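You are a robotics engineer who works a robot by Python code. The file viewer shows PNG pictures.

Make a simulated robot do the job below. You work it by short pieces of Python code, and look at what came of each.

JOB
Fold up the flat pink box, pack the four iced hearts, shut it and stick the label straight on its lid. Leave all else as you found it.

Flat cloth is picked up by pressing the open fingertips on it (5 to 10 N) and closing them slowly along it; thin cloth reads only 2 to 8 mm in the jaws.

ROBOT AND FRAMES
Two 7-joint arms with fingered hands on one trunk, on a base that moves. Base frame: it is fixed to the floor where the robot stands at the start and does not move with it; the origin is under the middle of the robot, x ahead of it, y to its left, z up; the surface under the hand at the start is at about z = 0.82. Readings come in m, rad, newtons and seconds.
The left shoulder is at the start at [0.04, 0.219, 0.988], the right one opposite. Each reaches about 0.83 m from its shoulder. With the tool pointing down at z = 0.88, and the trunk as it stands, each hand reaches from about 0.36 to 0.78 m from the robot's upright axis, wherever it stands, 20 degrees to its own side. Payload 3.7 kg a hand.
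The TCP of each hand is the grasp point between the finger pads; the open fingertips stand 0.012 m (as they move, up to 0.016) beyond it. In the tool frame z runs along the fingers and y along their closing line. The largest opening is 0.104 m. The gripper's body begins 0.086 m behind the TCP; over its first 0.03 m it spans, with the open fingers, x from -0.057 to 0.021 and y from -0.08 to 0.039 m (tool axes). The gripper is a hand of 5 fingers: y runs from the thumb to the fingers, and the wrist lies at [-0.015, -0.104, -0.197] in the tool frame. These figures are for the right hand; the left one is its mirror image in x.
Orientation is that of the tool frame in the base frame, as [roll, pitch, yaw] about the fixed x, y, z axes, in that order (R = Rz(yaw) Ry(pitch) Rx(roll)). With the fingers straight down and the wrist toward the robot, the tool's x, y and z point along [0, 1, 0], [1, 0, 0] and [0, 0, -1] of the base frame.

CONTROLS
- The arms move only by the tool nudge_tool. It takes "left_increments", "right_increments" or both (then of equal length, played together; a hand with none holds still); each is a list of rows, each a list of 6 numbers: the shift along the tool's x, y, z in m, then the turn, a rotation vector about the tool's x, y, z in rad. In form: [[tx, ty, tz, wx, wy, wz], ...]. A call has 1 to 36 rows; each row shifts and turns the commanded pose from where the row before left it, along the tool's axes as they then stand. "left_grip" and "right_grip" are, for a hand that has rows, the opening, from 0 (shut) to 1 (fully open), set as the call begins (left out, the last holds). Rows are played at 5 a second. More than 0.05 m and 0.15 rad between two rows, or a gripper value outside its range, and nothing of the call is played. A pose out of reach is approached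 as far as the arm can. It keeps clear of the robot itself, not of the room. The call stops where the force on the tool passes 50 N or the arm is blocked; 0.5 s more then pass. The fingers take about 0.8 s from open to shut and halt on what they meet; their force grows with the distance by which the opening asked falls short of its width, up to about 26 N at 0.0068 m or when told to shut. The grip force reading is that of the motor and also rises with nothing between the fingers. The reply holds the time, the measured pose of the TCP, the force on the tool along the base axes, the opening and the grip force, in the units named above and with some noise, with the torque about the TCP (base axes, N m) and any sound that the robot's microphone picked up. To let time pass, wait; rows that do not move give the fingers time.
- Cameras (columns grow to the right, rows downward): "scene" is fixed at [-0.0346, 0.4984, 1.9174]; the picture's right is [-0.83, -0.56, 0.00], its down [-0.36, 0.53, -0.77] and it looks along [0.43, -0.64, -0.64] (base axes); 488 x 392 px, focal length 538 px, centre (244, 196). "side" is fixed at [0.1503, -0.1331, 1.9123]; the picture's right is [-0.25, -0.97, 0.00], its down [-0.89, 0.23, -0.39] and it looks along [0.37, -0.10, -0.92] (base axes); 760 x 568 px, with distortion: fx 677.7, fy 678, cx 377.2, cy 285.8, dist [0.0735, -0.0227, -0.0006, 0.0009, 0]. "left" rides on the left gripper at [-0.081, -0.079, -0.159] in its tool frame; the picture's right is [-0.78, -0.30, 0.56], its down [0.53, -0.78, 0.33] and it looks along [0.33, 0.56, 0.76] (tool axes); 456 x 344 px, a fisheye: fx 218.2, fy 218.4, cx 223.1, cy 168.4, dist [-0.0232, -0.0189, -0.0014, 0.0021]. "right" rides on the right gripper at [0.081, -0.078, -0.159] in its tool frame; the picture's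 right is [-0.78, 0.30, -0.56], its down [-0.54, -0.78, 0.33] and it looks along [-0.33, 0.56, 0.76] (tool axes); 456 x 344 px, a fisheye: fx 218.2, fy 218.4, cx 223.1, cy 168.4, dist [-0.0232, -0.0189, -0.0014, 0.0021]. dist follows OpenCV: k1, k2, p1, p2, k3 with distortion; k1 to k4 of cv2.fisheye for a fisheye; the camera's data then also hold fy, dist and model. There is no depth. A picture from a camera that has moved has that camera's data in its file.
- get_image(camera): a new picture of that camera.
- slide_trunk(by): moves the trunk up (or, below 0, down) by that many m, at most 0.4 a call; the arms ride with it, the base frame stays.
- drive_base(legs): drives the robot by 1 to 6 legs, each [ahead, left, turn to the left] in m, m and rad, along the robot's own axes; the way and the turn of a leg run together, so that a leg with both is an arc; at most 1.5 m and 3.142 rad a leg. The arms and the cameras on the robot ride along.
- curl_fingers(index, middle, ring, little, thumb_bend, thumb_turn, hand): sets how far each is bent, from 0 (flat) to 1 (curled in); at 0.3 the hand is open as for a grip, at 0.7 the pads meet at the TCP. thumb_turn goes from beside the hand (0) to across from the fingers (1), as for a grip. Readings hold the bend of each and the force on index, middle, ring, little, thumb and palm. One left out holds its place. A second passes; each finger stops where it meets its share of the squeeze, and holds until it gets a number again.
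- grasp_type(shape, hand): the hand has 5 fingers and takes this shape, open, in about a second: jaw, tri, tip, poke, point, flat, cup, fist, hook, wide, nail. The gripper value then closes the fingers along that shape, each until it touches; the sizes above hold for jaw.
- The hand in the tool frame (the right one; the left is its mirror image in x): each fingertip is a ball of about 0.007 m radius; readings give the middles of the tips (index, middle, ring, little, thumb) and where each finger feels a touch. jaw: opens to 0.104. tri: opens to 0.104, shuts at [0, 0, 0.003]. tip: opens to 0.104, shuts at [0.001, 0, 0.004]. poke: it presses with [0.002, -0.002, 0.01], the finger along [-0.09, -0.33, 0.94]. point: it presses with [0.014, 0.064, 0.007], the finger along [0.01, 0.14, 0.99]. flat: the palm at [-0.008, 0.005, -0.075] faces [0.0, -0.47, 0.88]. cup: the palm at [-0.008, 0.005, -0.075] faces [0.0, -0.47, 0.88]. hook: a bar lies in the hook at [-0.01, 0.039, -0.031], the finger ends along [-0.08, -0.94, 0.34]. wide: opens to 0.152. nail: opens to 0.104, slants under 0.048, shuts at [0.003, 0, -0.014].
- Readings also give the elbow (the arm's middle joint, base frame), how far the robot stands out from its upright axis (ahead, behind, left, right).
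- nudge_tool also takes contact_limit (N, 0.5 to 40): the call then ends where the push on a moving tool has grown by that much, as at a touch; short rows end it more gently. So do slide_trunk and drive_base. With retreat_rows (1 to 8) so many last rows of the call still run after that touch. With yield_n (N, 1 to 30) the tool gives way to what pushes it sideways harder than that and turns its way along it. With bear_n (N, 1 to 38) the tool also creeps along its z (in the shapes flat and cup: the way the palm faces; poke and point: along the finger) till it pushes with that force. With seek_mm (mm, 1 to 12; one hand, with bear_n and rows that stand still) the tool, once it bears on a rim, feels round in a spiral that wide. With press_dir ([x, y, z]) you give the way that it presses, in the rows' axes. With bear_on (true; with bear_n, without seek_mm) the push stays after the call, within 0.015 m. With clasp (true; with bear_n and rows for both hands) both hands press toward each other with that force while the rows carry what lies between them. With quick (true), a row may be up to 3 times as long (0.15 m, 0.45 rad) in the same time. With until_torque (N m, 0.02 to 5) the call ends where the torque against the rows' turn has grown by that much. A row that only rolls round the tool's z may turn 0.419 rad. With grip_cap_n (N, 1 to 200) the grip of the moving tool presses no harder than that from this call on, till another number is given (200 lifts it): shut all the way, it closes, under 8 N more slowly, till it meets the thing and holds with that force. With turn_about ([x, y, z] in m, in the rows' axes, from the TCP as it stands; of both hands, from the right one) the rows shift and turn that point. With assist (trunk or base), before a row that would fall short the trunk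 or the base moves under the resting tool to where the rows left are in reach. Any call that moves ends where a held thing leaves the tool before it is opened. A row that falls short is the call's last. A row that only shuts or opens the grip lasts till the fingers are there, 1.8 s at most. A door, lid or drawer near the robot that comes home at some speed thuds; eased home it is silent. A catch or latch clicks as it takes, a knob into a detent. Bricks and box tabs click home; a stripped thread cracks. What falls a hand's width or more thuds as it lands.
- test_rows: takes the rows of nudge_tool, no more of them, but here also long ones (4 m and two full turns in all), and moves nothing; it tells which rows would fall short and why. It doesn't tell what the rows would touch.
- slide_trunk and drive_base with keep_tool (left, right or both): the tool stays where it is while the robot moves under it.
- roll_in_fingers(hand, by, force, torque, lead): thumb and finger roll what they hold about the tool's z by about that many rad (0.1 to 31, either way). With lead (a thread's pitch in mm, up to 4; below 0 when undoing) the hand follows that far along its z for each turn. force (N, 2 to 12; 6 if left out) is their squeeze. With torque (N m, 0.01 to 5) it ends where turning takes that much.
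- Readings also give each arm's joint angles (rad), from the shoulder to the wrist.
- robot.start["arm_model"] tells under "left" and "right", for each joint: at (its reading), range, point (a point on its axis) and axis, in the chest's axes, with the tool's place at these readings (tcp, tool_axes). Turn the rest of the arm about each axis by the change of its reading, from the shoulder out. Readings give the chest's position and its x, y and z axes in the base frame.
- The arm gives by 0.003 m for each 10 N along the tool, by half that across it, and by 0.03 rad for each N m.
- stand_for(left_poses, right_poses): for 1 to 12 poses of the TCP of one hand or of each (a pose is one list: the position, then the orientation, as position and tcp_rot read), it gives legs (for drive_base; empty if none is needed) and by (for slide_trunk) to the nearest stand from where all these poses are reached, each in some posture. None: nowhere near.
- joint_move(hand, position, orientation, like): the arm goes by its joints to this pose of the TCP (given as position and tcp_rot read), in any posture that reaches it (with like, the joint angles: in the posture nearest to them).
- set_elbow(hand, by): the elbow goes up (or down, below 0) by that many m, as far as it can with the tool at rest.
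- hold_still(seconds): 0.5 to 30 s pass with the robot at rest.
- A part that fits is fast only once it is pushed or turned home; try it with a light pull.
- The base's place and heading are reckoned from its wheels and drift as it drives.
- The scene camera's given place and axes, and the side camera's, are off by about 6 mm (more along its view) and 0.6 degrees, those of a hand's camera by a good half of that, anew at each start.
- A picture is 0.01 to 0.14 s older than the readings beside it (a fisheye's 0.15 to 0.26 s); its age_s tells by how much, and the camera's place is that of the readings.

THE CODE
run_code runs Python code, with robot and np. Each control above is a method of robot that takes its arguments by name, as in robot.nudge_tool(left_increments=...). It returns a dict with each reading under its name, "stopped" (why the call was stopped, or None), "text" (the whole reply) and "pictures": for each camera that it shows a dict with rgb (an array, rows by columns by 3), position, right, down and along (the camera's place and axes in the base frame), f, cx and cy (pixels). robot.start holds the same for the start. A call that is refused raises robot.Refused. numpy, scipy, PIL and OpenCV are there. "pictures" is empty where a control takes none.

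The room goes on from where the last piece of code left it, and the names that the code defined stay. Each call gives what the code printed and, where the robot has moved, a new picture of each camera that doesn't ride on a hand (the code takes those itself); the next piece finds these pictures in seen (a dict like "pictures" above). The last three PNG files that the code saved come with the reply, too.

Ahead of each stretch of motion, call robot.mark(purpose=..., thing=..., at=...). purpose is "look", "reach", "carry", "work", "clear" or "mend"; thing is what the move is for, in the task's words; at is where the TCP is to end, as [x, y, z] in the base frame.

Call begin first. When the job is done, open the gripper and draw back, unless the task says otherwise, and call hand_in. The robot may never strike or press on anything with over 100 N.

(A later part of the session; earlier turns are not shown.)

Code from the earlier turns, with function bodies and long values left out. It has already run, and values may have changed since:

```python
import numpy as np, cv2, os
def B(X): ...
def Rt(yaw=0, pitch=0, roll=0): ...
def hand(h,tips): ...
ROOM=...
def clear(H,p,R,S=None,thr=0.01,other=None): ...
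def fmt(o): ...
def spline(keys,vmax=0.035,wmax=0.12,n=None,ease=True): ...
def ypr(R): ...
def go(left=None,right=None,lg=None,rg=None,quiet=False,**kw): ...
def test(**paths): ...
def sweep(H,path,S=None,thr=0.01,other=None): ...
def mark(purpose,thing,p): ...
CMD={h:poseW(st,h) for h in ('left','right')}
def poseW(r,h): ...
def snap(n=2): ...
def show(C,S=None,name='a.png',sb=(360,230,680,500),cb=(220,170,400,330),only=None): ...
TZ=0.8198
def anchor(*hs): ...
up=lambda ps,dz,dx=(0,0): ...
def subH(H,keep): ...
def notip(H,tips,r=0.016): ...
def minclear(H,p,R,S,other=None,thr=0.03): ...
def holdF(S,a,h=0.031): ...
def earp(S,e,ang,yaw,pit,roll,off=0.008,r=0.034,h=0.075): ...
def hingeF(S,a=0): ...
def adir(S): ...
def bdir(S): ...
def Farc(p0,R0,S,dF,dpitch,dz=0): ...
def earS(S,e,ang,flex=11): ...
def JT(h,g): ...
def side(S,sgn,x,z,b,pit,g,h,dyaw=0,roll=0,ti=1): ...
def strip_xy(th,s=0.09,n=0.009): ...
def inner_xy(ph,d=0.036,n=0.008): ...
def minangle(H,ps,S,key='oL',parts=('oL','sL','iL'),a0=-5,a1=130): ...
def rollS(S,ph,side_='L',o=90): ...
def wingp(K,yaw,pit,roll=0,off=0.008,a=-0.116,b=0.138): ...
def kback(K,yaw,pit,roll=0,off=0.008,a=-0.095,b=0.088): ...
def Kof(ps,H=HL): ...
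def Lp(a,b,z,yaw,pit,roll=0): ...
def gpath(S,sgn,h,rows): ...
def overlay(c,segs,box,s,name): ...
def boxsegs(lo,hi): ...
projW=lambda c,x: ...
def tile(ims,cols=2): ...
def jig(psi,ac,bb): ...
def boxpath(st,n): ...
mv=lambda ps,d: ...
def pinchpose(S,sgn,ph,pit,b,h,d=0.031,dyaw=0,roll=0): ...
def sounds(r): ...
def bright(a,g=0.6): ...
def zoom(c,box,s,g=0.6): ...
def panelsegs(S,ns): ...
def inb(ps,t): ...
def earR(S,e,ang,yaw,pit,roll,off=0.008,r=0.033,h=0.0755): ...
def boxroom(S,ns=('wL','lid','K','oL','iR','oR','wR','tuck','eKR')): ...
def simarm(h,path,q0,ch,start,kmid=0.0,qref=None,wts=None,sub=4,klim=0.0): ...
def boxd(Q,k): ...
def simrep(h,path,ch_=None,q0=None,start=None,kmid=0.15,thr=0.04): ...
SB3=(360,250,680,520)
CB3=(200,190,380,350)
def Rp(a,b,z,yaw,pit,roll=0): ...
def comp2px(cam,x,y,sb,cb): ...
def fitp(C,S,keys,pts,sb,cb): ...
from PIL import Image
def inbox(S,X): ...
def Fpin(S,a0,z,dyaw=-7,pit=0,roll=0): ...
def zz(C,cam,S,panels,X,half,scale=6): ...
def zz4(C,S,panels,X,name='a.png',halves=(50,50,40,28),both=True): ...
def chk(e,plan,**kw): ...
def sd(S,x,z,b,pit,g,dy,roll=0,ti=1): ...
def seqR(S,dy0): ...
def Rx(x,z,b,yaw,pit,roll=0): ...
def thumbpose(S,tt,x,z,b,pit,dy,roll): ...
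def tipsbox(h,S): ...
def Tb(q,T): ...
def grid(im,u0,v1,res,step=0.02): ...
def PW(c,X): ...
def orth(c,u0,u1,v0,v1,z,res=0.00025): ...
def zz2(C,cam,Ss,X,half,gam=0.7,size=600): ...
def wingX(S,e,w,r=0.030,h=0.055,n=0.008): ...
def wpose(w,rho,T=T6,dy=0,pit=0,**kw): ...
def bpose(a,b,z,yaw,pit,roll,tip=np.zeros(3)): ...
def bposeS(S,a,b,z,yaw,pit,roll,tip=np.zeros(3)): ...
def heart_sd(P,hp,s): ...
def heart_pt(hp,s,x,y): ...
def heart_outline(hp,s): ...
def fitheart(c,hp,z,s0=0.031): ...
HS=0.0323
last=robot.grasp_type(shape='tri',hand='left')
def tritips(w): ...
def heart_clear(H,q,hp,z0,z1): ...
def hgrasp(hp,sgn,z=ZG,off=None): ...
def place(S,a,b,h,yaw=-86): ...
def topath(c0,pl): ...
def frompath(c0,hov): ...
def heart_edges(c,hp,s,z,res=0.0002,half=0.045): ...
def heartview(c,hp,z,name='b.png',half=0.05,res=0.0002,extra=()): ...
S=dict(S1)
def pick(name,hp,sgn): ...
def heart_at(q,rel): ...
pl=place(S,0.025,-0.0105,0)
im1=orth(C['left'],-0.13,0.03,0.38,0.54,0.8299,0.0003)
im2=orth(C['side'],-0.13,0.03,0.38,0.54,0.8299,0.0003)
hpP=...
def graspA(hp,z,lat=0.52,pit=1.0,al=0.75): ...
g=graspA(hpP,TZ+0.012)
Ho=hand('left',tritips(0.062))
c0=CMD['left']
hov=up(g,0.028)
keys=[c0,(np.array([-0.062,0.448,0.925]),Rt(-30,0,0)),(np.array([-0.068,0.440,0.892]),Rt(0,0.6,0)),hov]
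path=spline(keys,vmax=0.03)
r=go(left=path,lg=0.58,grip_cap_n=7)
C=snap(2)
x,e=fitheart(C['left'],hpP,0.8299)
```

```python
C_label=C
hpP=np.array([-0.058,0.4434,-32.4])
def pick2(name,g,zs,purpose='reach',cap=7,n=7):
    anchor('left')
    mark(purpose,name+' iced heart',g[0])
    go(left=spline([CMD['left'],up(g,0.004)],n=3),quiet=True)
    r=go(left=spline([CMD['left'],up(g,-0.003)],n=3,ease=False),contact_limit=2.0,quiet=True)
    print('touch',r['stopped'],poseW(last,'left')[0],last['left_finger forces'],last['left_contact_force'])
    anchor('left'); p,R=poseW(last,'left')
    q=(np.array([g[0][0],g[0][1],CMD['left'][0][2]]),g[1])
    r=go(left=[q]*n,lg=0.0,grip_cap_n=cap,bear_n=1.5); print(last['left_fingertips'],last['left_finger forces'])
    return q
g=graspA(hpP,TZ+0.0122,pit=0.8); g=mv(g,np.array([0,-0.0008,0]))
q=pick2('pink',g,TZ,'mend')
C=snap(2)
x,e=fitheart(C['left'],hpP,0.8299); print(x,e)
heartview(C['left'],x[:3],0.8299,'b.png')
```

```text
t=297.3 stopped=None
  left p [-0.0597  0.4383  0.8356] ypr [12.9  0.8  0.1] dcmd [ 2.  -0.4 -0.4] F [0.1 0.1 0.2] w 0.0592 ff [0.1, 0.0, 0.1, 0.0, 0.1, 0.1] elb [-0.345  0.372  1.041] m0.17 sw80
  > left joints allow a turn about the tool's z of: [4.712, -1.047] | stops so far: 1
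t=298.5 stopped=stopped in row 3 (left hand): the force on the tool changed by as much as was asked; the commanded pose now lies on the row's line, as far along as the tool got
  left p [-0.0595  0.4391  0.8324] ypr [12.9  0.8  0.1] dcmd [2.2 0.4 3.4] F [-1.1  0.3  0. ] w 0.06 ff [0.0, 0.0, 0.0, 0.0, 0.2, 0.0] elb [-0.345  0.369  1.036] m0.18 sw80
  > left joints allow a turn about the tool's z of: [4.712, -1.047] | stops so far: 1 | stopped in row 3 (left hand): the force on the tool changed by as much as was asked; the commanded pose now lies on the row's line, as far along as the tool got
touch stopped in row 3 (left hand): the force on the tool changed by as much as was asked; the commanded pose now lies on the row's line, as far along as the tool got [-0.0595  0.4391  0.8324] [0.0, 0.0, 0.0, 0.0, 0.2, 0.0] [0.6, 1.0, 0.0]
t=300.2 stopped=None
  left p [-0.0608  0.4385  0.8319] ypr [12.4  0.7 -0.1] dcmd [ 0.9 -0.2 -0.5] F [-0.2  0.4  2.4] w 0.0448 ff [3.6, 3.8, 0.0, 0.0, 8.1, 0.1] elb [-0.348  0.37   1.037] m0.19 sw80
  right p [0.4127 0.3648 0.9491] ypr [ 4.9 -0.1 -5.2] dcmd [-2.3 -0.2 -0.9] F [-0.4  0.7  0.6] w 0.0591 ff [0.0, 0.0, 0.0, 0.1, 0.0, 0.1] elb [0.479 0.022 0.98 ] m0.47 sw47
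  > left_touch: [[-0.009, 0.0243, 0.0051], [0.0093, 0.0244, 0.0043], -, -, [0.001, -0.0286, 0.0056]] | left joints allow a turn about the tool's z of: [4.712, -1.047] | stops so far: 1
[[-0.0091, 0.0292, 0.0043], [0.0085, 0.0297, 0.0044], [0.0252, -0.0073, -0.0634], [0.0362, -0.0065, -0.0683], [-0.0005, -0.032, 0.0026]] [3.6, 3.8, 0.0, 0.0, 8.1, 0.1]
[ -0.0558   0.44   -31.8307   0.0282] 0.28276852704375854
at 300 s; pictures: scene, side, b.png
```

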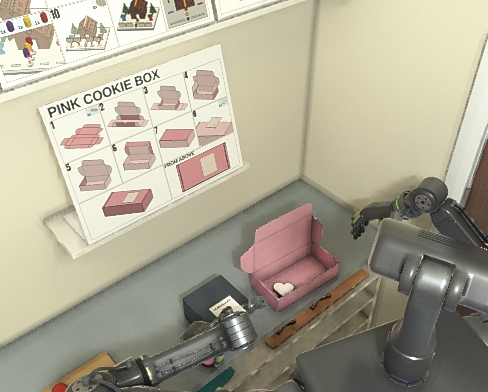

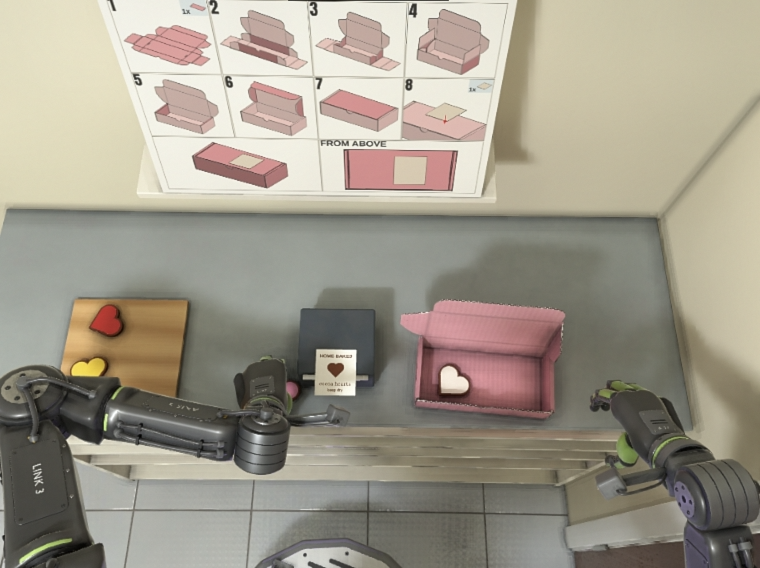

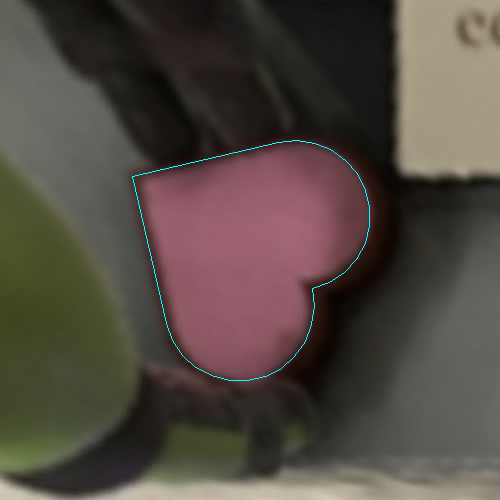

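```python
anchor('left'); c0=CMD['left']
mark('carry','pink iced heart',pl[0])
r=go(left=spline([c0,mv(c0,np.array([-0.002,0,0.007])),mv(c0,np.array([-0.005,0,0.017]))],n=3),lg=0.0)
print(last['left_fingertips'],last['left_finger forces'])
C=snap(2); p,R=poseW(last,'left')
for dz in (-0.002,-0.004):
    x,e=fitheart(C['left'],[p[0]+0.004,p[1]+0.002,-32],p[2]+dz); print(x,e,R.T@(np.array([x[0],x[1],p[2]-0.007])-p))
heartview(C['left'],x[:3],p[2]-0.004,'b.png')
```

```text
t=301.2 stopped=None
  left p [-0.067   0.4382  0.8482] ypr [12.4  0.7 -0. ] dcmd [-1.3 -0.2  0. ] F [ 1.2 -0.3  0.3] w 0.0445 ff [3.2, 3.4, 0.0, 0.1, 6.2, 0.0] elb [-0.352  0.368  1.044] m0.16 sw80
  right p [0.4126 0.3649 0.9491] ypr [ 4.9 -0.1 -5.2] dcmd [-2.4 -0.1 -0.9] F [-0.9  0.1  0.2] w 0.0591 ff [0.1, 0.1, 0.1, 0.1, 0.1, 0.1] elb [0.479 0.022 0.98 ] m0.47 sw47
  > left_touch: [[-0.0091, 0.0234, 0.0046], [0.0089, 0.0239, 0.0044], -, -, [0.002, -0.0274, 0.004]] | left joints allow a turn about the tool's z of: [4.712, -1.047] | stops so far: 1
[[-0.0091, 0.0292, 0.0043], [0.0085, 0.0297, 0.0044], [0.026, -0.0048, -0.0661], [0.037, -0.0058, -0.0709], [-0.0005, -0.032, 0.0026]] [3.2, 3.4, 0.0, 0.1, 6.2, 0.0]
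[ -0.0603   0.4398 -31.5804   0.0282] 0.25363802303253813 [-0.0069 -0.      0.007 ]
[ -0.0614   0.4405 -31.5172   0.0286] 0.26436846198513253 [-0.0059  0.001   0.007 ]
at 301 s; pictures: scene, side, b.png
```

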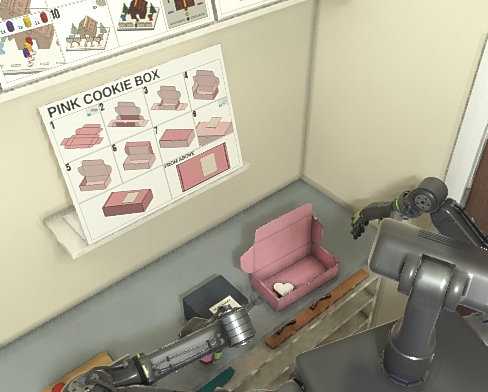

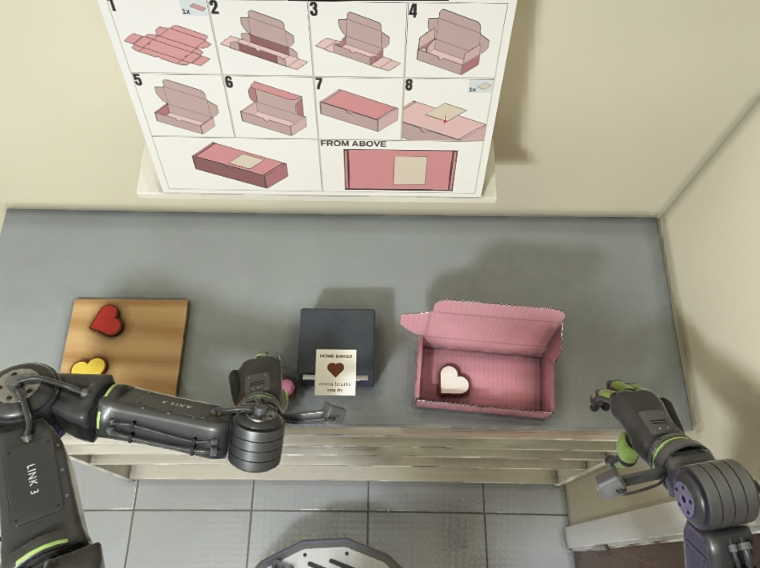

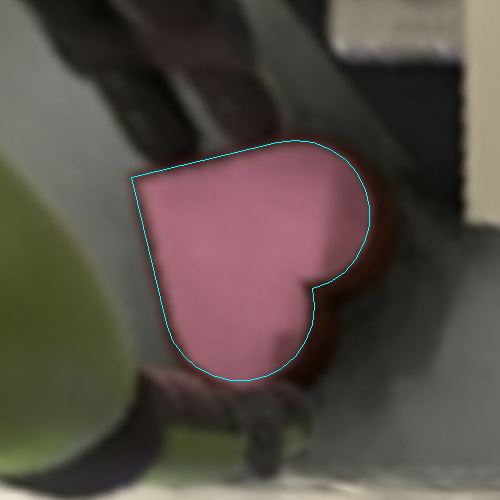

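```python
c0=CMD['left']; Hn=hand('left',np.array(last['left_fingertips']))
pl=bposeS(S,0.026,-0.0095,0.0009+0.0122,-86,0.7,0)
Y=lambda y: Rt(y,0.7,0)
keys=[c0,(np.array([-0.070,0.440,0.890]),Y(2))+(0.025,),(np.array([-0.052,0.444,0.924]),Y(-20)),(np.array([0.02,0.448,0.934]),Y(-52)),(np.array([0.12,0.448,0.928]),Y(-82)),(np.array([pl[0][0]-0.014,pl[0][1]-0.002,0.900]),Y(ypr(pl[1])[0])),up(pl,0.04)+(0.025,),up(pl,0.007)+(0.012,)]
path=spline(keys,vmax=0.04); print(len(path)); sweep(Hn,path,S,0.012)
relP=(np.array([-0.006,0.0005,0.007]),-44.)
for i,q in enumerate(path):
    o=heart_outline(heart_at(q,relP),HS); zb=q[0][2]-0.0125
    lo,hi=ROOM['disp']; d=np.hypot(np.maximum(np.maximum(lo[0]-o[:,0],o[:,0]-hi[0]),0),np.maximum(np.maximum(0.423-o[:,1],o[:,1]-hi[1]),0)).min()
    print(i,q[0].round(3),round(d,4),round(zb-0.897,4),end=' | ')
ob=np.array([inbox(S,np.array([*x,0.83])) for x in o]); print(ob.min(0),ob.max(0))
test(left=path)
```

```text
23
clear(23 rows): base/index:8@22 base/middle:8@22 base/thumb:9@22 counter/index:10@22 counter/middle:10@22 counter/thumb:11@22 iR/middle:10@22 iR/middle1:10@22 lid/little1:5@22 lid/palm:6@22 sR/middle:10@21 sR/middle1:10@21 tuck/little1:11@18 tuck/palm:11@18 tuck/wrist:8@22 wR/middle:11@19 wR/middle1:11@19
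0 [-0.068  0.439  0.863] 0.006 -0.0468 | 1 [-0.07   0.44   0.887] 0.0072 -0.0229 | 2 [-0.068  0.441  0.902] 0.005 -0.0078 | 3 [-0.063  0.442  0.914] 0.0 0.0042 | 4 [-0.055  0.444  0.922] 0.0 0.0124 | 5 [-0.047  0.445  0.926] 0.0 0.0165 | 6 [-0.034  0.446  0.929] 0.0 0.0197 | 7 [-0.018  0.447  0.932] 0.0 0.0222 | 8 [-0.001  0.448  0.933] 0.0 0.0238 | 9 [0.018 0.448 0.934] 0.0 0.0245 | 10 [0.036 0.448 0.934] 0.0 0.0242 | 11 [0.057 0.448 0.933] 0.0 0.0232 | 12 [0.08  0.448 0.931] 0.0 0.0217 | 13 [0.105 0.448 0.929] 0.0 0.0197 | 14 [0.136 0.448 0.927] 0.0215 0.0172 | 15 [0.179 0.45  0.922] 0.0648 0.0126 | 16 [0.226 0.452 0.915] 0.1114 0.0056 | 17 [0.263 0.455 0.906] 0.1491 -0.0038 | 18 [0.283 0.457 0.891] 0.1688 -0.0189 | 19 [0.289 0.458 0.869] 0.175 -0.0402 | 20 [0.289 0.458 0.855] 0.175 -0.0547 | 21 [0.289 0.458 0.844] 0.175 -0.0655 | 22 [0.289 0.458 0.841] 0.175 -0.0688 | [-0.0006 -0.0422  0.0094] [0.0491 0.0075 0.0094]
test: every row is in reach
left fingertips at the last pose, as now bent (base frame): [[0.356, -0.419, 0.839], [0.374, -0.424, 0.839], [0.399, -0.394, 0.908], [0.41, -0.396, 0.913], [0.381, -0.362, 0.839]]
at 301 s; pictures: scene, side
```

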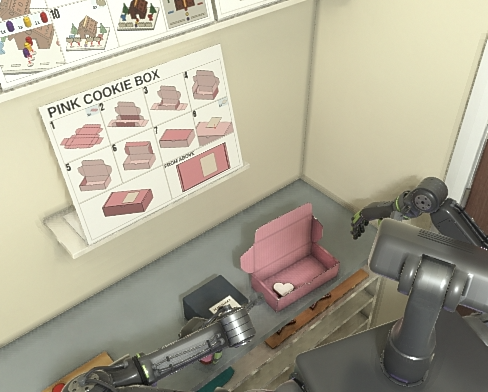

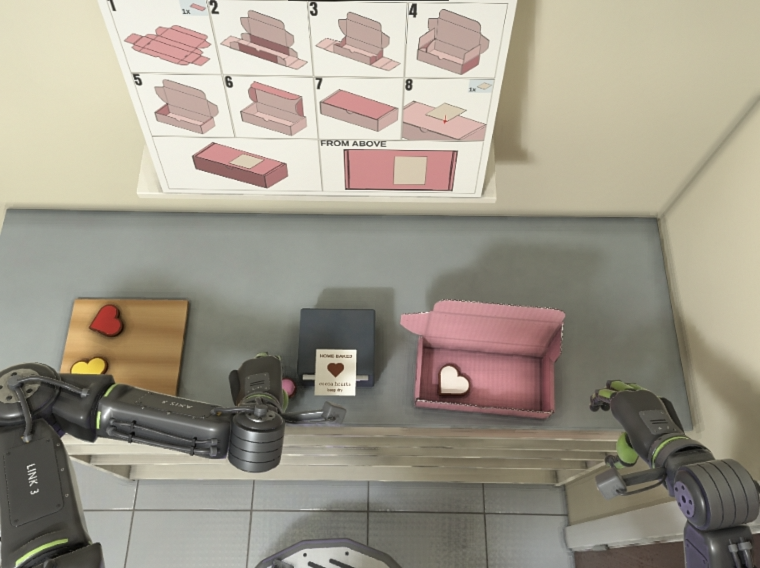

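```python
pl=bposeS(S,0.026,-0.0085,0.0009+0.0122,-86,0.7,0)
keys=[c0,(np.array([-0.077,0.440,0.893]),Y(0))+(0.025,),(np.array([-0.058,0.444,0.928]),Y(-24)),(np.array([0.02,0.448,0.936]),Y(-54)),(np.array([0.12,0.449,0.929]),Y(-82)),(np.array([pl[0][0]-0.014,pl[0][1]-0.001,0.900]),Y(ypr(pl[1])[0])),up(pl,0.04)+(0.025,),up(pl,0.007)+(0.012,)]
path=spline(keys,vmax=0.04); print(len(path))
mark('carry','pink iced heart',pl[0])
r=go(left=path,lg=0.0)
print(last['left_fingertips'],last['left_finger forces'])
if r['stopped'] is None and last['left_finger forces'][4]>2:
    r=go(left=spline([CMD['left'],up(pl,-0.002)],n=3,ease=False),contact_limit=2.5)
    print(last['left_fingertips'],last['left_finger forces'])
C=snap(2); show(C,S,'a.png',SB3,CB3)
```

```text
23
t=306.8 stopped=None
  left p [0.2876 0.4593 0.8427] ypr [-90.7   1.1   0.2] dcmd [-1.6  0.3  2. ] F [-0.6  0.3 -0.9] w 0.045 ff [3.3, 3.2, 0.1, 0.0, 6.1, 0.0] elb [-0.106  0.396  1.053] m0.48 sw75
  right p [0.4133 0.3648 0.9489] ypr [ 4.9 -0.1 -5.3] dcmd [-1.7 -0.2 -1.1] F [-1.2 -0.   0.2] w 0.0591 ff [0.1, 0.1, 0.0, 0.0, 0.0, 0.1] elb [0.479 0.022 0.98 ] m0.47 sw47
  > left_touch: [[-0.0085, 0.0243, 0.0052], [0.0089, 0.023, 0.0049], -, -, [-0.0004, -0.0272, 0.0043]] | left joints allow a turn about the tool's z of: [0.698, -1.92] | stops so far: 1
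[[-0.0091, 0.0292, 0.0043], [0.0085, 0.0297, 0.0044], [0.025, -0.0038, -0.0652], [0.037, -0.0058, -0.0709], [0.0, -0.0319, 0.0031]] [3.3, 3.2, 0.1, 0.0, 6.1, 0.0]
t=307.7 stopped=None
  left p [0.288  0.4584 0.835 ] ypr [-90.7   1.1   0.2] dcmd [-1.3 -0.6  3.3] F [-0.4 -0.5  1.9] w 0.0449 ff [3.3, 3.5, 0.0, 0.0, 6.8, 0.0] elb [-0.109  0.395  1.05 ] m0.48 sw74
  right p [0.4131 0.3647 0.949 ] ypr [ 4.9 -0.1 -5.3] dcmd [-1.9 -0.3 -1. ] F [ 0.9  0.  -0.3] w 0.0591 ff [0.0, 0.0, 0.0, 0.0, 0.1, 0.1] elb [0.479 0.022 0.98 ] m0.47 sw47
  > left_touch: [[-0.0086, 0.0246, 0.0046], [0.0098, 0.0239, 0.005], -, -, [0.0, -0.0273, 0.0044]] | left joints allow a turn about the tool's z of: [0.698, -1.92] | stops so far: 1
[[-0.0091, 0.0292, 0.0043], [0.0085, 0.0297, 0.0044], [0.025, -0.0038, -0.0652], [0.037, -0.0058, -0.0709], [0.0, -0.0319, 0.0031]] [3.3, 3.5, 0.0, 0.0, 6.8, 0.0]
at 308 s; pictures: scene, side, a.png
```

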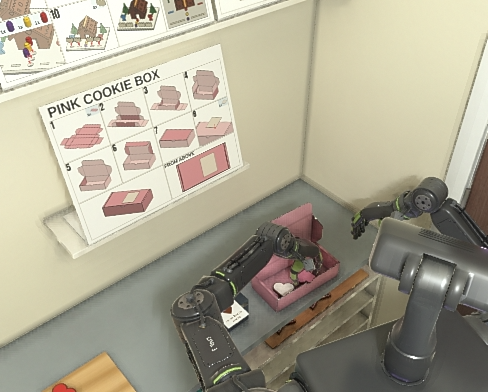

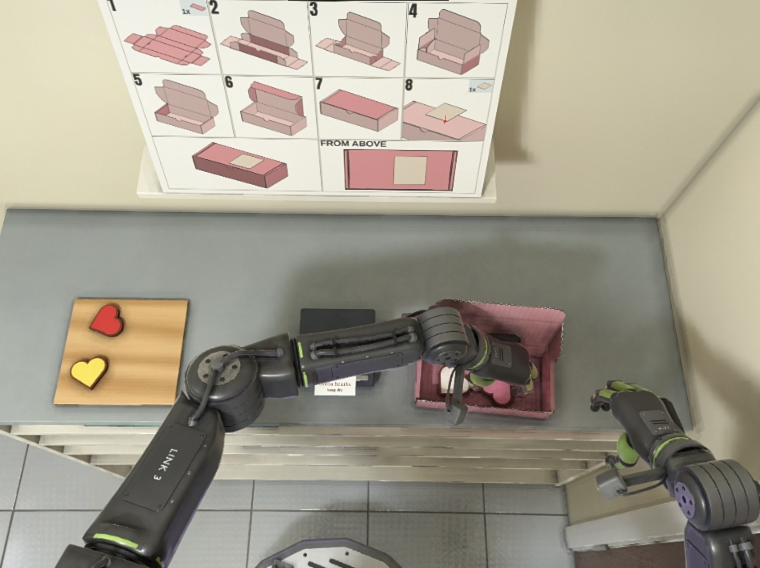

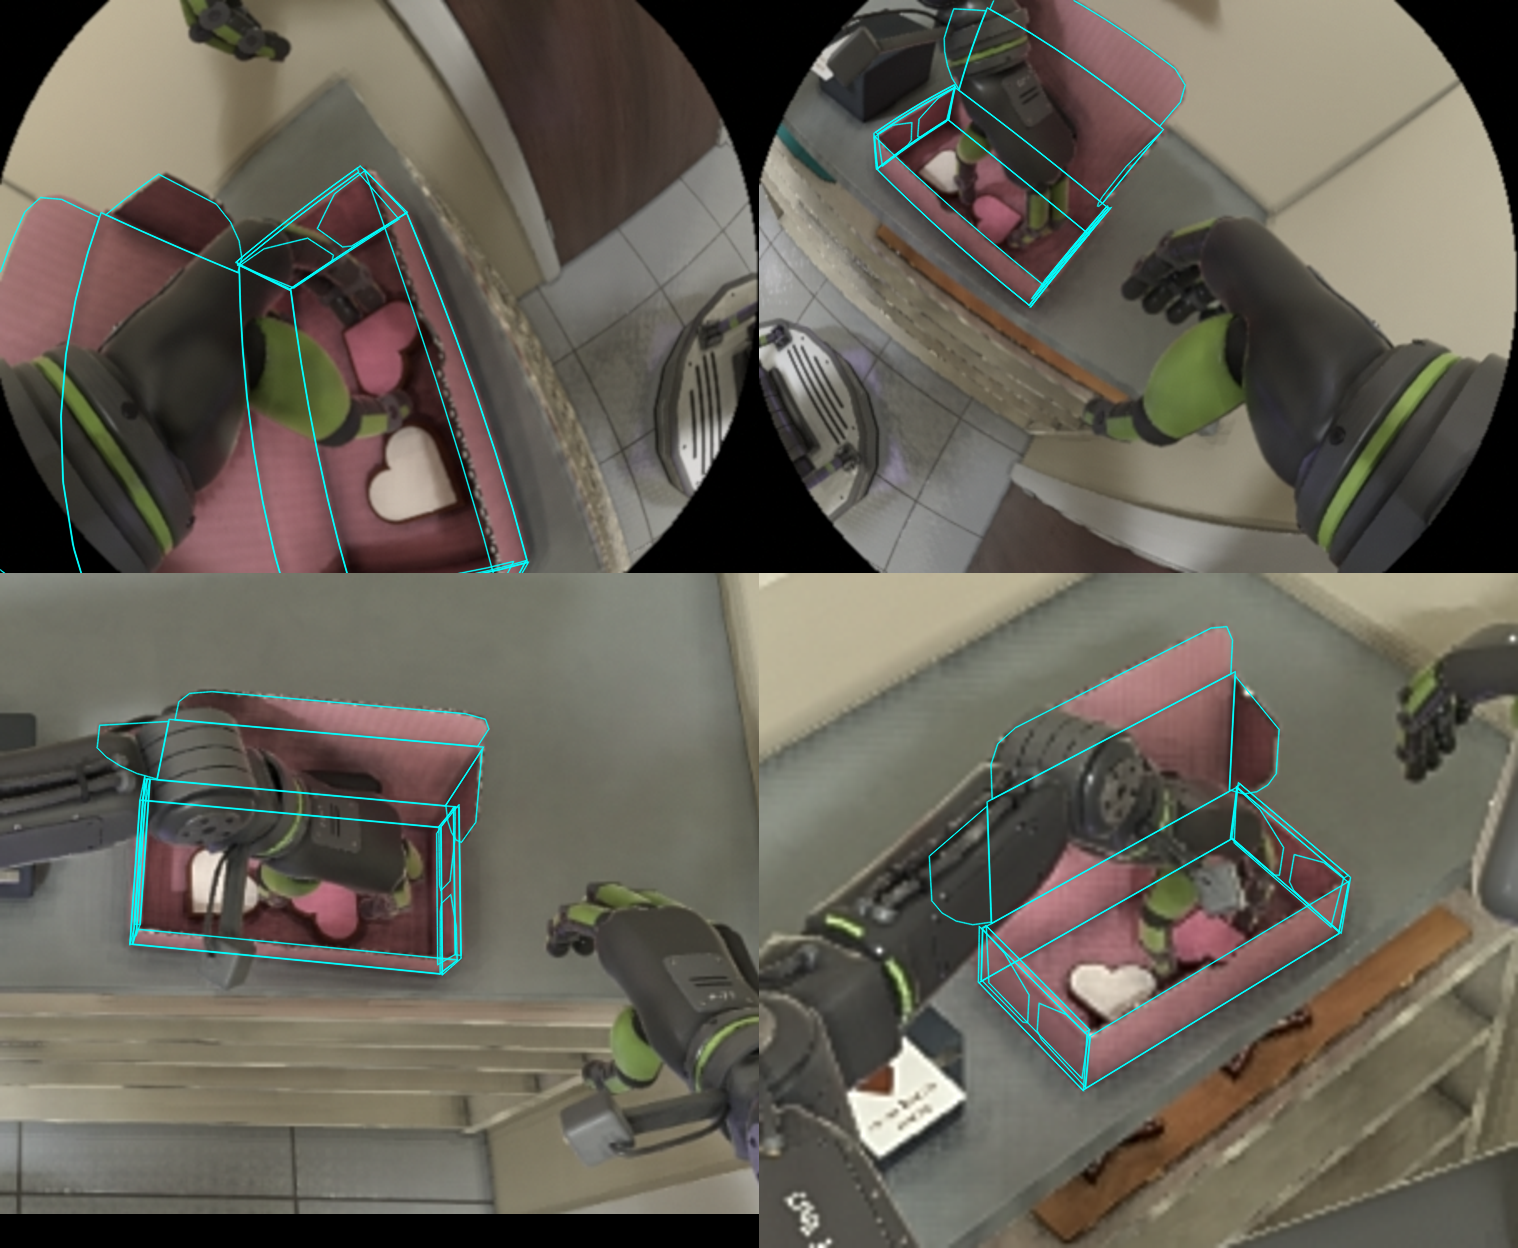

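```python
x,e=fitheart(C['side'],[-0.3676,0.4759,105.2],0.8378); print('yellow',x,e); hpY=x[:3].copy()
x,e=fitheart(C['side'],[-0.3567,0.5615,24.2],0.8378); print('red',x,e); hpR=x[:3].copy()
anchor('left'); p,R=poseW(last,'left'); c0=(p+[0,0,0.0005],CMD['left'][1])
def graspB(hp,sgn,z,off=0.51,pit=0.8):
    c=heart_pt(hp,HS,0.75,off) if sgn<0 else heart_pt(hp,HS,off,0.75)
    return (np.array([c[0],c[1],z]),Rt(hp[2]+sgn*45-90,pit,0))
gY=graspB(hpY+[0.003,-0.002,0],-1,0.8399); hov=up(gY,0.028)
path=spline([c0]+frompath(c0,hov),vmax=0.045); print(len(path))
Ho=hand('left',tritips(0.054)); sweep(Ho,path,S,0.008); test(left=path)
```

```text
yellow [ -0.3714   0.4755 104.9959   0.0304] 0.271534876882782
red [-0.3559  0.5614 23.5375  0.0284] 0.3776666931608764
21
clear(21 rows): lid/little1:5@0 lid/palm:5@0 tuck/wrist:7@0
test: every row is in reach
left fingertips at the last pose, as now bent (base frame): [[0.562, 0.207, 0.864], [0.575, 0.22, 0.865], [0.562, 0.255, 0.933], [0.568, 0.265, 0.939], [0.524, 0.255, 0.865]]
at 308 s; pictures: scene, side
```

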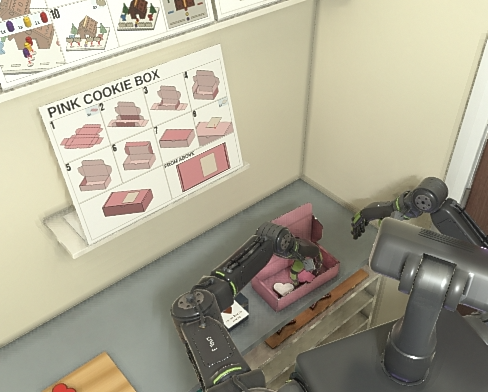

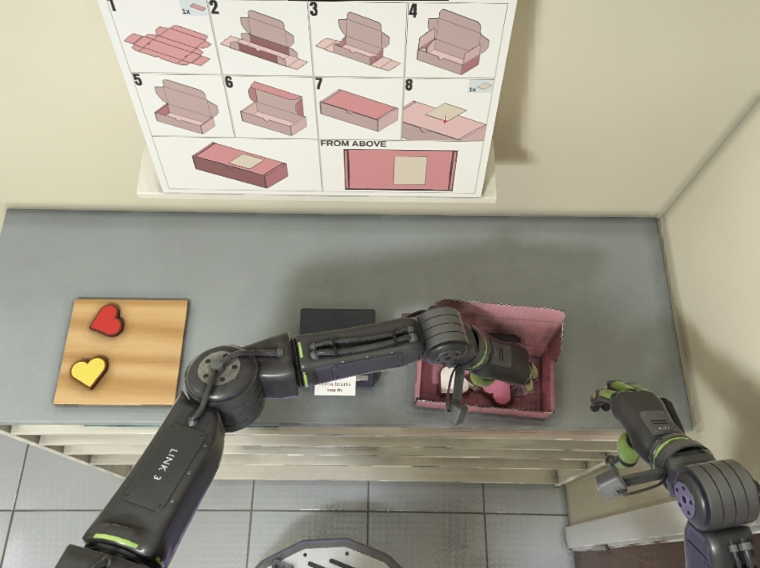

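```python
mark('clear','pink iced heart',up(c0,0.06)[0])
r=go(left=[c0]*2,lg=0.52,quiet=True)
print(last['left_fingertips'],last['left_finger forces'])
mark('reach','yellow iced heart',gY[0])
r=go(left=path,lg=0.52)
C=snap(2)
x,e=fitheart(C['left'],hpY,0.8378); print(x,e); hpY2=x[:3].copy()
heartview(C['left'],x[:3],0.8378,'b.png')
x,e=fitheart(C['left'],hpR,0.8378); print('red',x,e)
show(C,S,'a.png',SB3,CB3)
```

```text
t=308.8 stopped=None
  left p [0.2875 0.4588 0.8347] ypr [-90.7   1.    0.2] dcmd [-0.5  0.4 -0.8] F [ 1.2 -0.6  0.3] w 0.0529 ff [0.1, 0.1, 0.1, 0.0, 0.2, 0.1] elb [-0.107  0.393  1.052] m0.48 sw74
  > left joints allow a turn about the tool's z of: [0.698, -1.92] | stops so far: 1
[[-0.0087, 0.0339, 0.0036], [0.01, 0.0333, 0.0039], [0.025, -0.0038, -0.0652], [0.037, -0.0058, -0.0709], [-0.0013, -0.037, 0.0035]] [0.1, 0.1, 0.1, 0.0, 0.2, 0.1]
t=314.0 stopped=None
  left p [-0.3618  0.4746  0.8668] ypr [-30.    0.8  -0.1] dcmd [ 0.9  0.9 -1.1] F [ 0.5 -0.6 -0.3] w 0.0534 ff [0.1, 0.0, 0.0, 0.0, 0.0, 0.0] elb [-0.517  0.131  1.18 ] m0.54 sw110
  right p [0.4119 0.364  0.9482] ypr [ 4.9 -0.1 -5.2] dcmd [-3.1 -1.  -1.8] F [-0.1  1.2 -0.2] w 0.0591 ff [0.0, 0.1, 0.1, 0.1, 0.1, 0.0] elb [0.479 0.022 0.98 ] m0.47 sw47
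  > left joints allow a turn about the tool's z of: [2.967, 0.0] | stops so far: 1
[ -0.3669   0.4774 103.8549   0.0301] 0.29504861306024754
red [ -0.3522   0.5662 116.2315   0.0521] 6.49491878198816
at 314 s; pictures: scene, side, b.png, a.png
```

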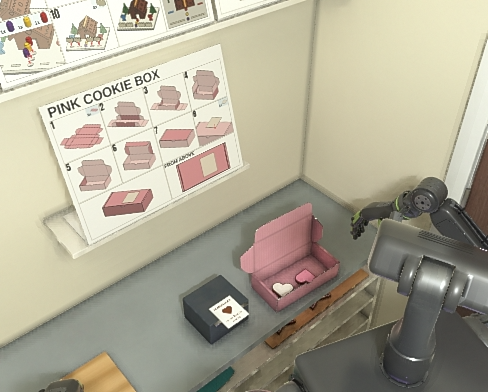

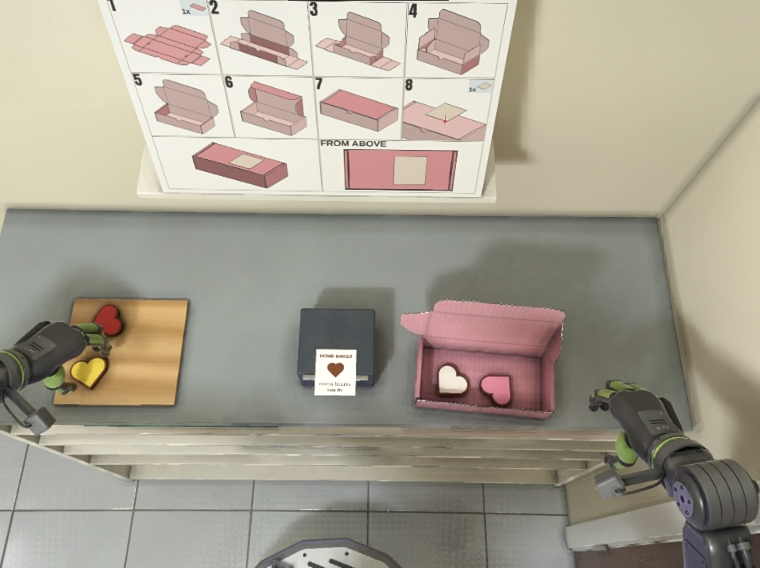

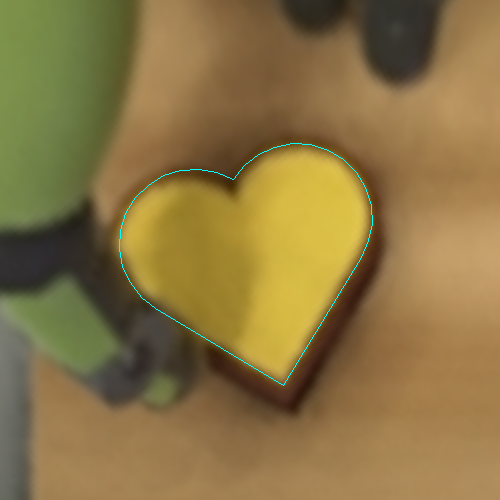

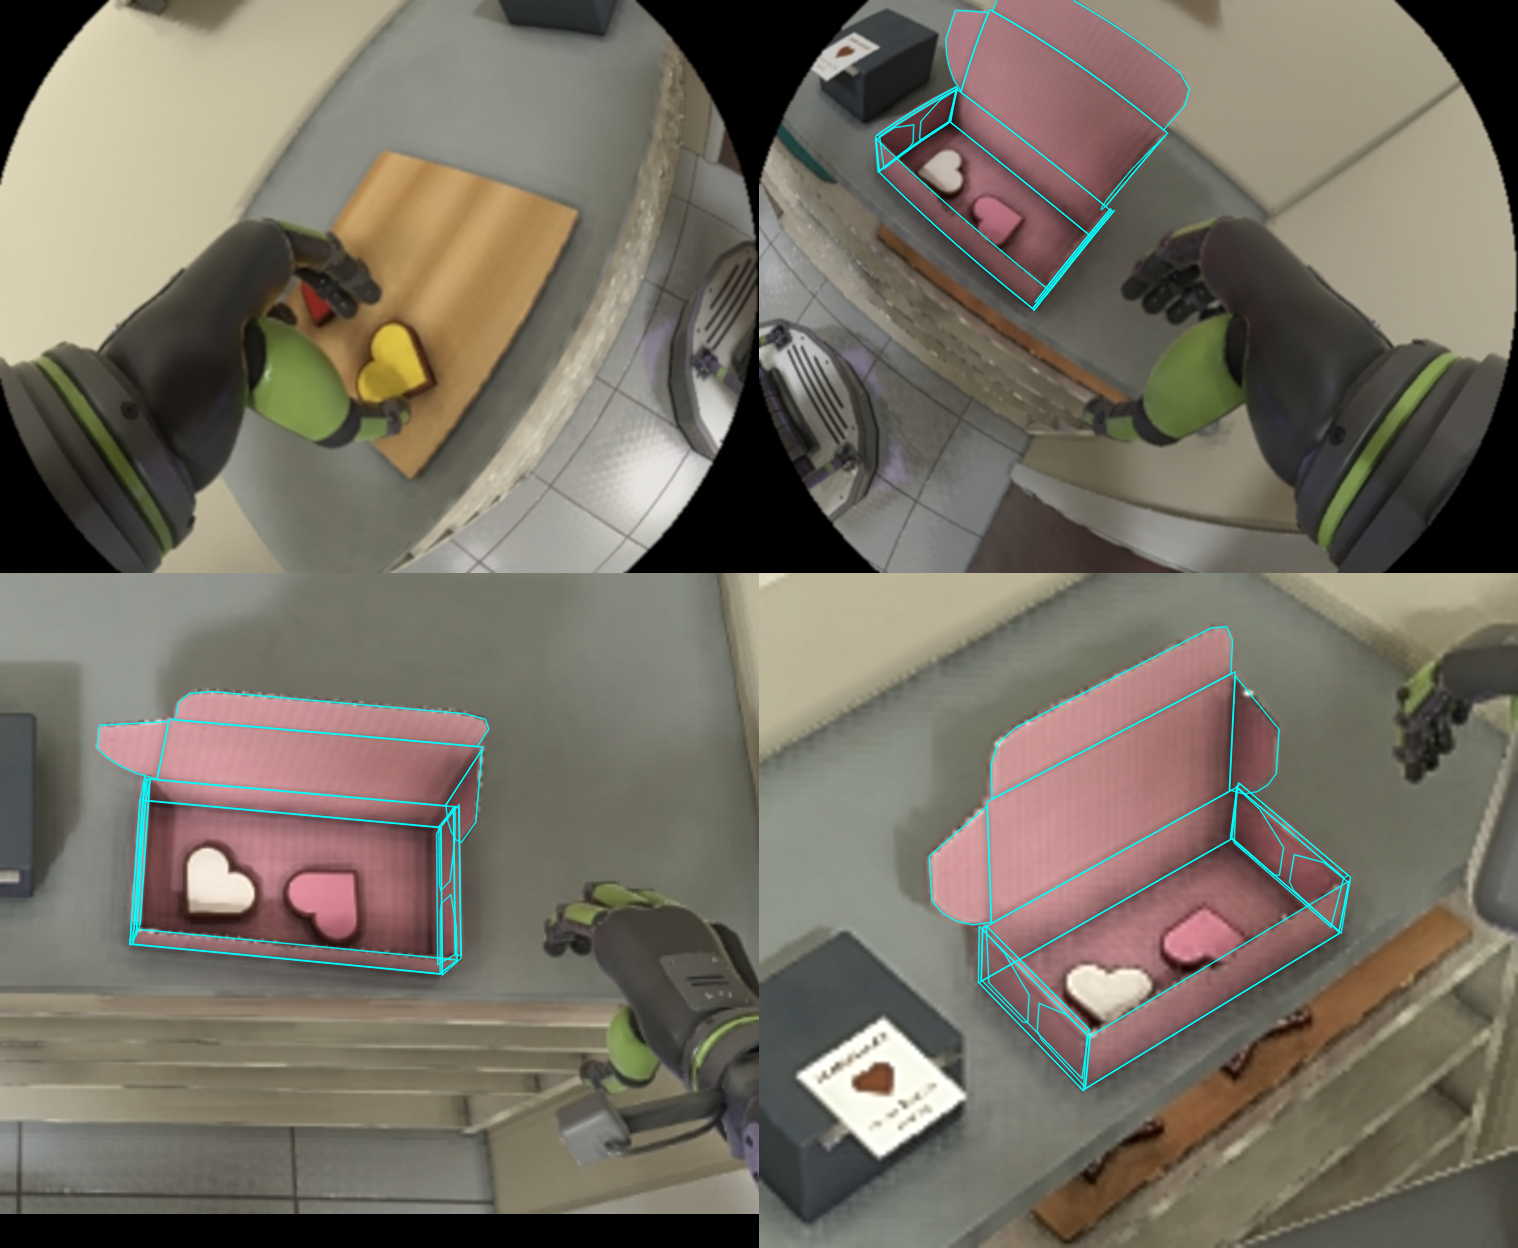

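```python
def pick2(name,g,purpose='reach',cap=7,n=7,lg=0.59):
    anchor('left')
    mark(purpose,name+' iced heart',g[0])
    go(left=spline([CMD['left'],up(g,0.004)],n=4),lg=lg,quiet=True)
    r=go(left=spline([CMD['left'],up(g,-0.003)],n=3,ease=False),contact_limit=2.0,quiet=True)
    print('touch',poseW(last,'left')[0],last['left_finger forces'],last['left_contact_force'])
    anchor('left'); p,R=poseW(last,'left')
    if p[2]>g[0][2]+0.0025: print('HIGH'); return None
    q=(np.array([g[0][0],g[0][1],CMD['left'][0][2]]),g[1])
    r=go(left=[q]*n,lg=0.0,grip_cap_n=cap,bear_n=1.5); print(last['left_fingertips'],last['left_finger forces'])
    return q
gY=graspB(hpY2,-1,0.8399,off=0.52)
print(heart_clear(hand('left',tritips(0.062)),gY,hpR+[0.003,0,0],0.8277,0.838))
q=pick2('yellow',gY)
ff=last['left_finger forces']
if q is not None and ff[4]>4 and min(ff[:2])>1.5:
    anchor('left'); c0=CMD['left']
    mark('carry','yellow iced heart',[0.218,0.459,0.845])
    r=go(left=spline([c0,up(c0,0.016)],n=3),lg=0.0); print(last['left_fingertips'],last['left_finger forces'])
C=snap(2); p,R=poseW(last,'left')
x,e=fitheart(C['left'],hpY2,p[2]-0.004); print(x,e,R.T@(np.array([x[0],x[1],p[2]-0.007])-p),x[2]-ypr(R)[0])
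heartview(C['left'],x[:3],p[2]-0.004,'b.png')
```

```text
(np.float64(0.010265832115254683), np.str_('middle'))
t=315.2 stopped=None
  left p [-0.3625  0.4761  0.8446] ypr [-31.1   0.7  -0.4] dcmd [-0.9 -1.6  0.7] F [ 0.9 -0.4  1. ] w 0.0612 ff [0.0, 0.1, 0.0, 0.0, 0.0, 0.1] elb [-0.515  0.143  1.175] m0.57 sw112
  > left joints allow a turn about the tool's z of: [0.0, 0.0] | stops so far: 1
t=316.4 stopped=stopped in row 3 (left hand): the force on the tool changed by as much as was asked; the commanded pose now lies on the row's line, as far along as the tool got
  left p [-0.3616  0.4753  0.8405] ypr [-30.9   0.8  -0.5] dcmd [-0.  -2.4  3.6] F [ 0.1  0.  -0.6] w 0.0609 ff [0.0, 0.1, 0.0, 0.1, 0.3, 0.0] elb [-0.515  0.142  1.178] m0.57 sw113
  > left joints allow a turn about the tool's z of: [0.0, 0.0] | stops so far: 1 | stopped in row 3 (left hand): the force on the tool changed by as much as was asked; the commanded pose now lies on the row's line, as far along as the tool got
touch [-0.3616  0.4753  0.8405] [0.0, 0.1, 0.0, 0.1, 0.3, 0.0] [0.0, -0.1, -0.6]
t=318.4 stopped=None
  left p [-0.3611  0.4779  0.8404] ypr [-31.    0.5   0.2] dcmd [ 0.5  0.2 -0.1] F [1.  0.2 2.3] w 0.042 ff [2.3, 4.1, 0.0, 0.0, 8.7, 0.0] elb [-0.518  0.144  1.176] m0.59 sw113
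  right p [0.412  0.3637 0.9482] ypr [ 4.9 -0.1 -5.2] dcmd [-3.  -1.3 -1.8] F [ 0.4 -0.5 -0.6] w 0.0591 ff [0.0, 0.0, 0.1, 0.1, 0.1, 0.0] elb [0.479 0.022 0.98 ] m0.47 sw47
  > left_touch: [[-0.0064, 0.0206, 0.0056], [0.0073, 0.022, 0.0033], -, -, [-0.0007, -0.0304, 0.006]] | left joints allow a turn about the tool's z of: [0.0, 0.0] | stops so far: 1
[[-0.0089, 0.0242, 0.0042], [0.009, 0.0271, 0.0042], [0.0252, -0.0074, -0.0617], [0.0364, -0.0062, -0.0677], [-0.0001, -0.0325, 0.0027]] [2.3, 4.1, 0.0, 0.0, 8.7, 0.0]
t=319.4 stopped=None
  left p [-0.3611  0.4791  0.8571] ypr [-31.1   0.6   0.2] dcmd [0.1 1.3 1.4] F [ 0.1  0.4 -1.1] w 0.0417 ff [2.5, 4.1, 0.1, 0.0, 6.5, 0.0] elb [-0.518  0.138  1.178] m0.57 sw111
  right p [0.4119 0.3641 0.9482] ypr [ 4.9 -0.1 -5.2] dcmd [-3.1 -0.9 -1.8] F [ 0.4  0.  -0.3] w 0.0591 ff [0.0, 0.0, 0.1, 0.0, 0.0, 0.0] elb [0.479 0.022 0.98 ] m0.47 sw47
  > left_touch: [[-0.0056, 0.0204, 0.0043], [0.0071, 0.0213, 0.0053], -, -, [0.0003, -0.0275, 0.0057]] | left joints allow a turn about the tool's z of: [2.967, 0.0] | stops so far: 1
[[-0.0089, 0.0242, 0.0042], [0.009, 0.0271, 0.0042], [0.0247, -0.0055, -0.0647], [0.0373, -0.0068, -0.0695], [-0.0001, -0.0325, 0.0027]] [2.5, 4.1, 0.1, 0.0, 6.5, 0.0]
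[ -0.3691   0.4769 104.3512   0.0289] 0.5936374403491558 [ 0.0057 -0.0062  0.0069] 135.43013364642638
at 319 s; pictures: scene, side, b.png
```

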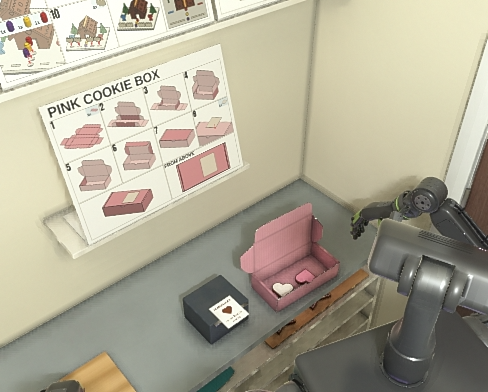

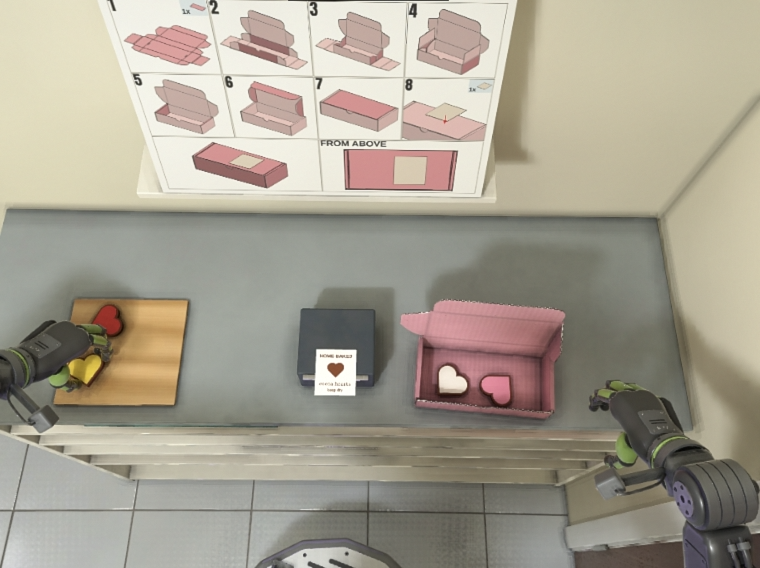

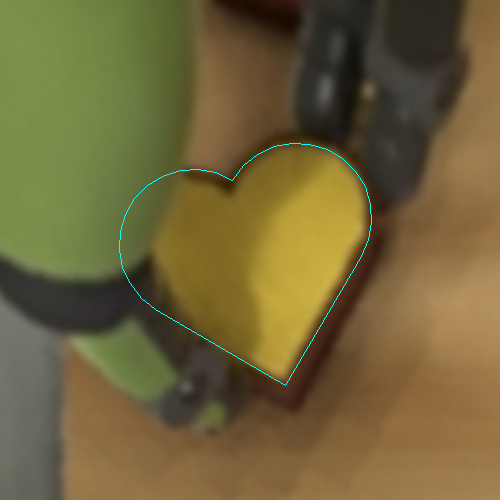

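```python
xw,e=fitheart(C['side'],[0.2145,0.4665,45],0.8315); xp,e2=fitheart(C['side'],[0.288,0.452,-135],0.8315); print('white',xw,e,'pink',xp,e2)
print(inbox(S,np.array([xw[0],xw[1],.83])),inbox(S,np.array([xp[0],xp[1],.83])))
relY=(np.array([0.0055,-0.0062,0.007]),135.4)
Hn=hand('left',np.array(last['left_fingertips']))
pl=bposeS(S,-0.042,-0.0125,0.0009+0.0135+0.0085,-86,0.7,0)
h=heart_at(pl,relY); print(h,inbox(S,np.array([h[0],h[1],.83])))
c0=CMD['left']; y0=ypr(c0[1])[0]; y1=ypr(pl[1])[0]; Yt=lambda t: Rt(y0+(y1-y0)*t,0.7,0)
keys=[c0,(np.array([-0.32,0.474,0.875]),Yt(0.1)),(np.array([-0.17,0.468,0.895]),Yt(0.35))]
pA=spline(keys,vmax=0.04)
keysB=[keys[-1],(np.array([-0.085,0.463,0.925]),Yt(0.55)),(np.array([0.03,0.455,0.934]),Yt(0.8)),(np.array([0.13,0.453,0.927]),Yt(0.96)),(np.array([pl[0][0]-0.008,pl[0][1]-0.001,0.902]),Yt(1)),up(pl,0.03)+(0.022,),up(pl,0.006)+(0.012,)]
pB=spline(keysB,vmax=0.04); print(len(pA),len(pB)); sweep(Hn,pA+pB,S,0.012)
for i,q in enumerate(pB): print(q[0].round(3),end=' ')
```

```text
white [ 0.2137  0.4667 44.8682  0.0298] 0.317010713847243 pink [   0.2884    0.4559 -135.3565    0.03  ] 0.20538828301701686
[-0.05   -0.0069  0.0094] [ 0.0255 -0.0117  0.0094]
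[np.float64(0.21507671231282008), np.float64(0.4660723419521936), np.float64(44.8)] [-0.0485 -0.0074  0.0094]
6 15
clear(21 rows): iL/thumb:10@20 iL/thumb1:12@20 lid/little1:9@20 lid/palm:9@20 sL/thumb:10@20 sL/thumb1:12@20
[-0.153  0.467  0.903] [-0.117  0.465  0.917] [-0.081  0.463  0.925] [-0.044  0.46   0.93 ] [-0.007  0.457  0.933] [0.031 0.455 0.934] [0.069 0.454 0.933] [0.107 0.453 0.93 ] [0.145 0.453 0.925] [0.188 0.457 0.915] [0.214 0.46  0.901] [0.22 0.46 0.88] [0.221 0.461 0.865] [0.221 0.461 0.853] [0.221 0.461 0.85 ]
at 319 s; pictures: none, as the robot has not moved
```

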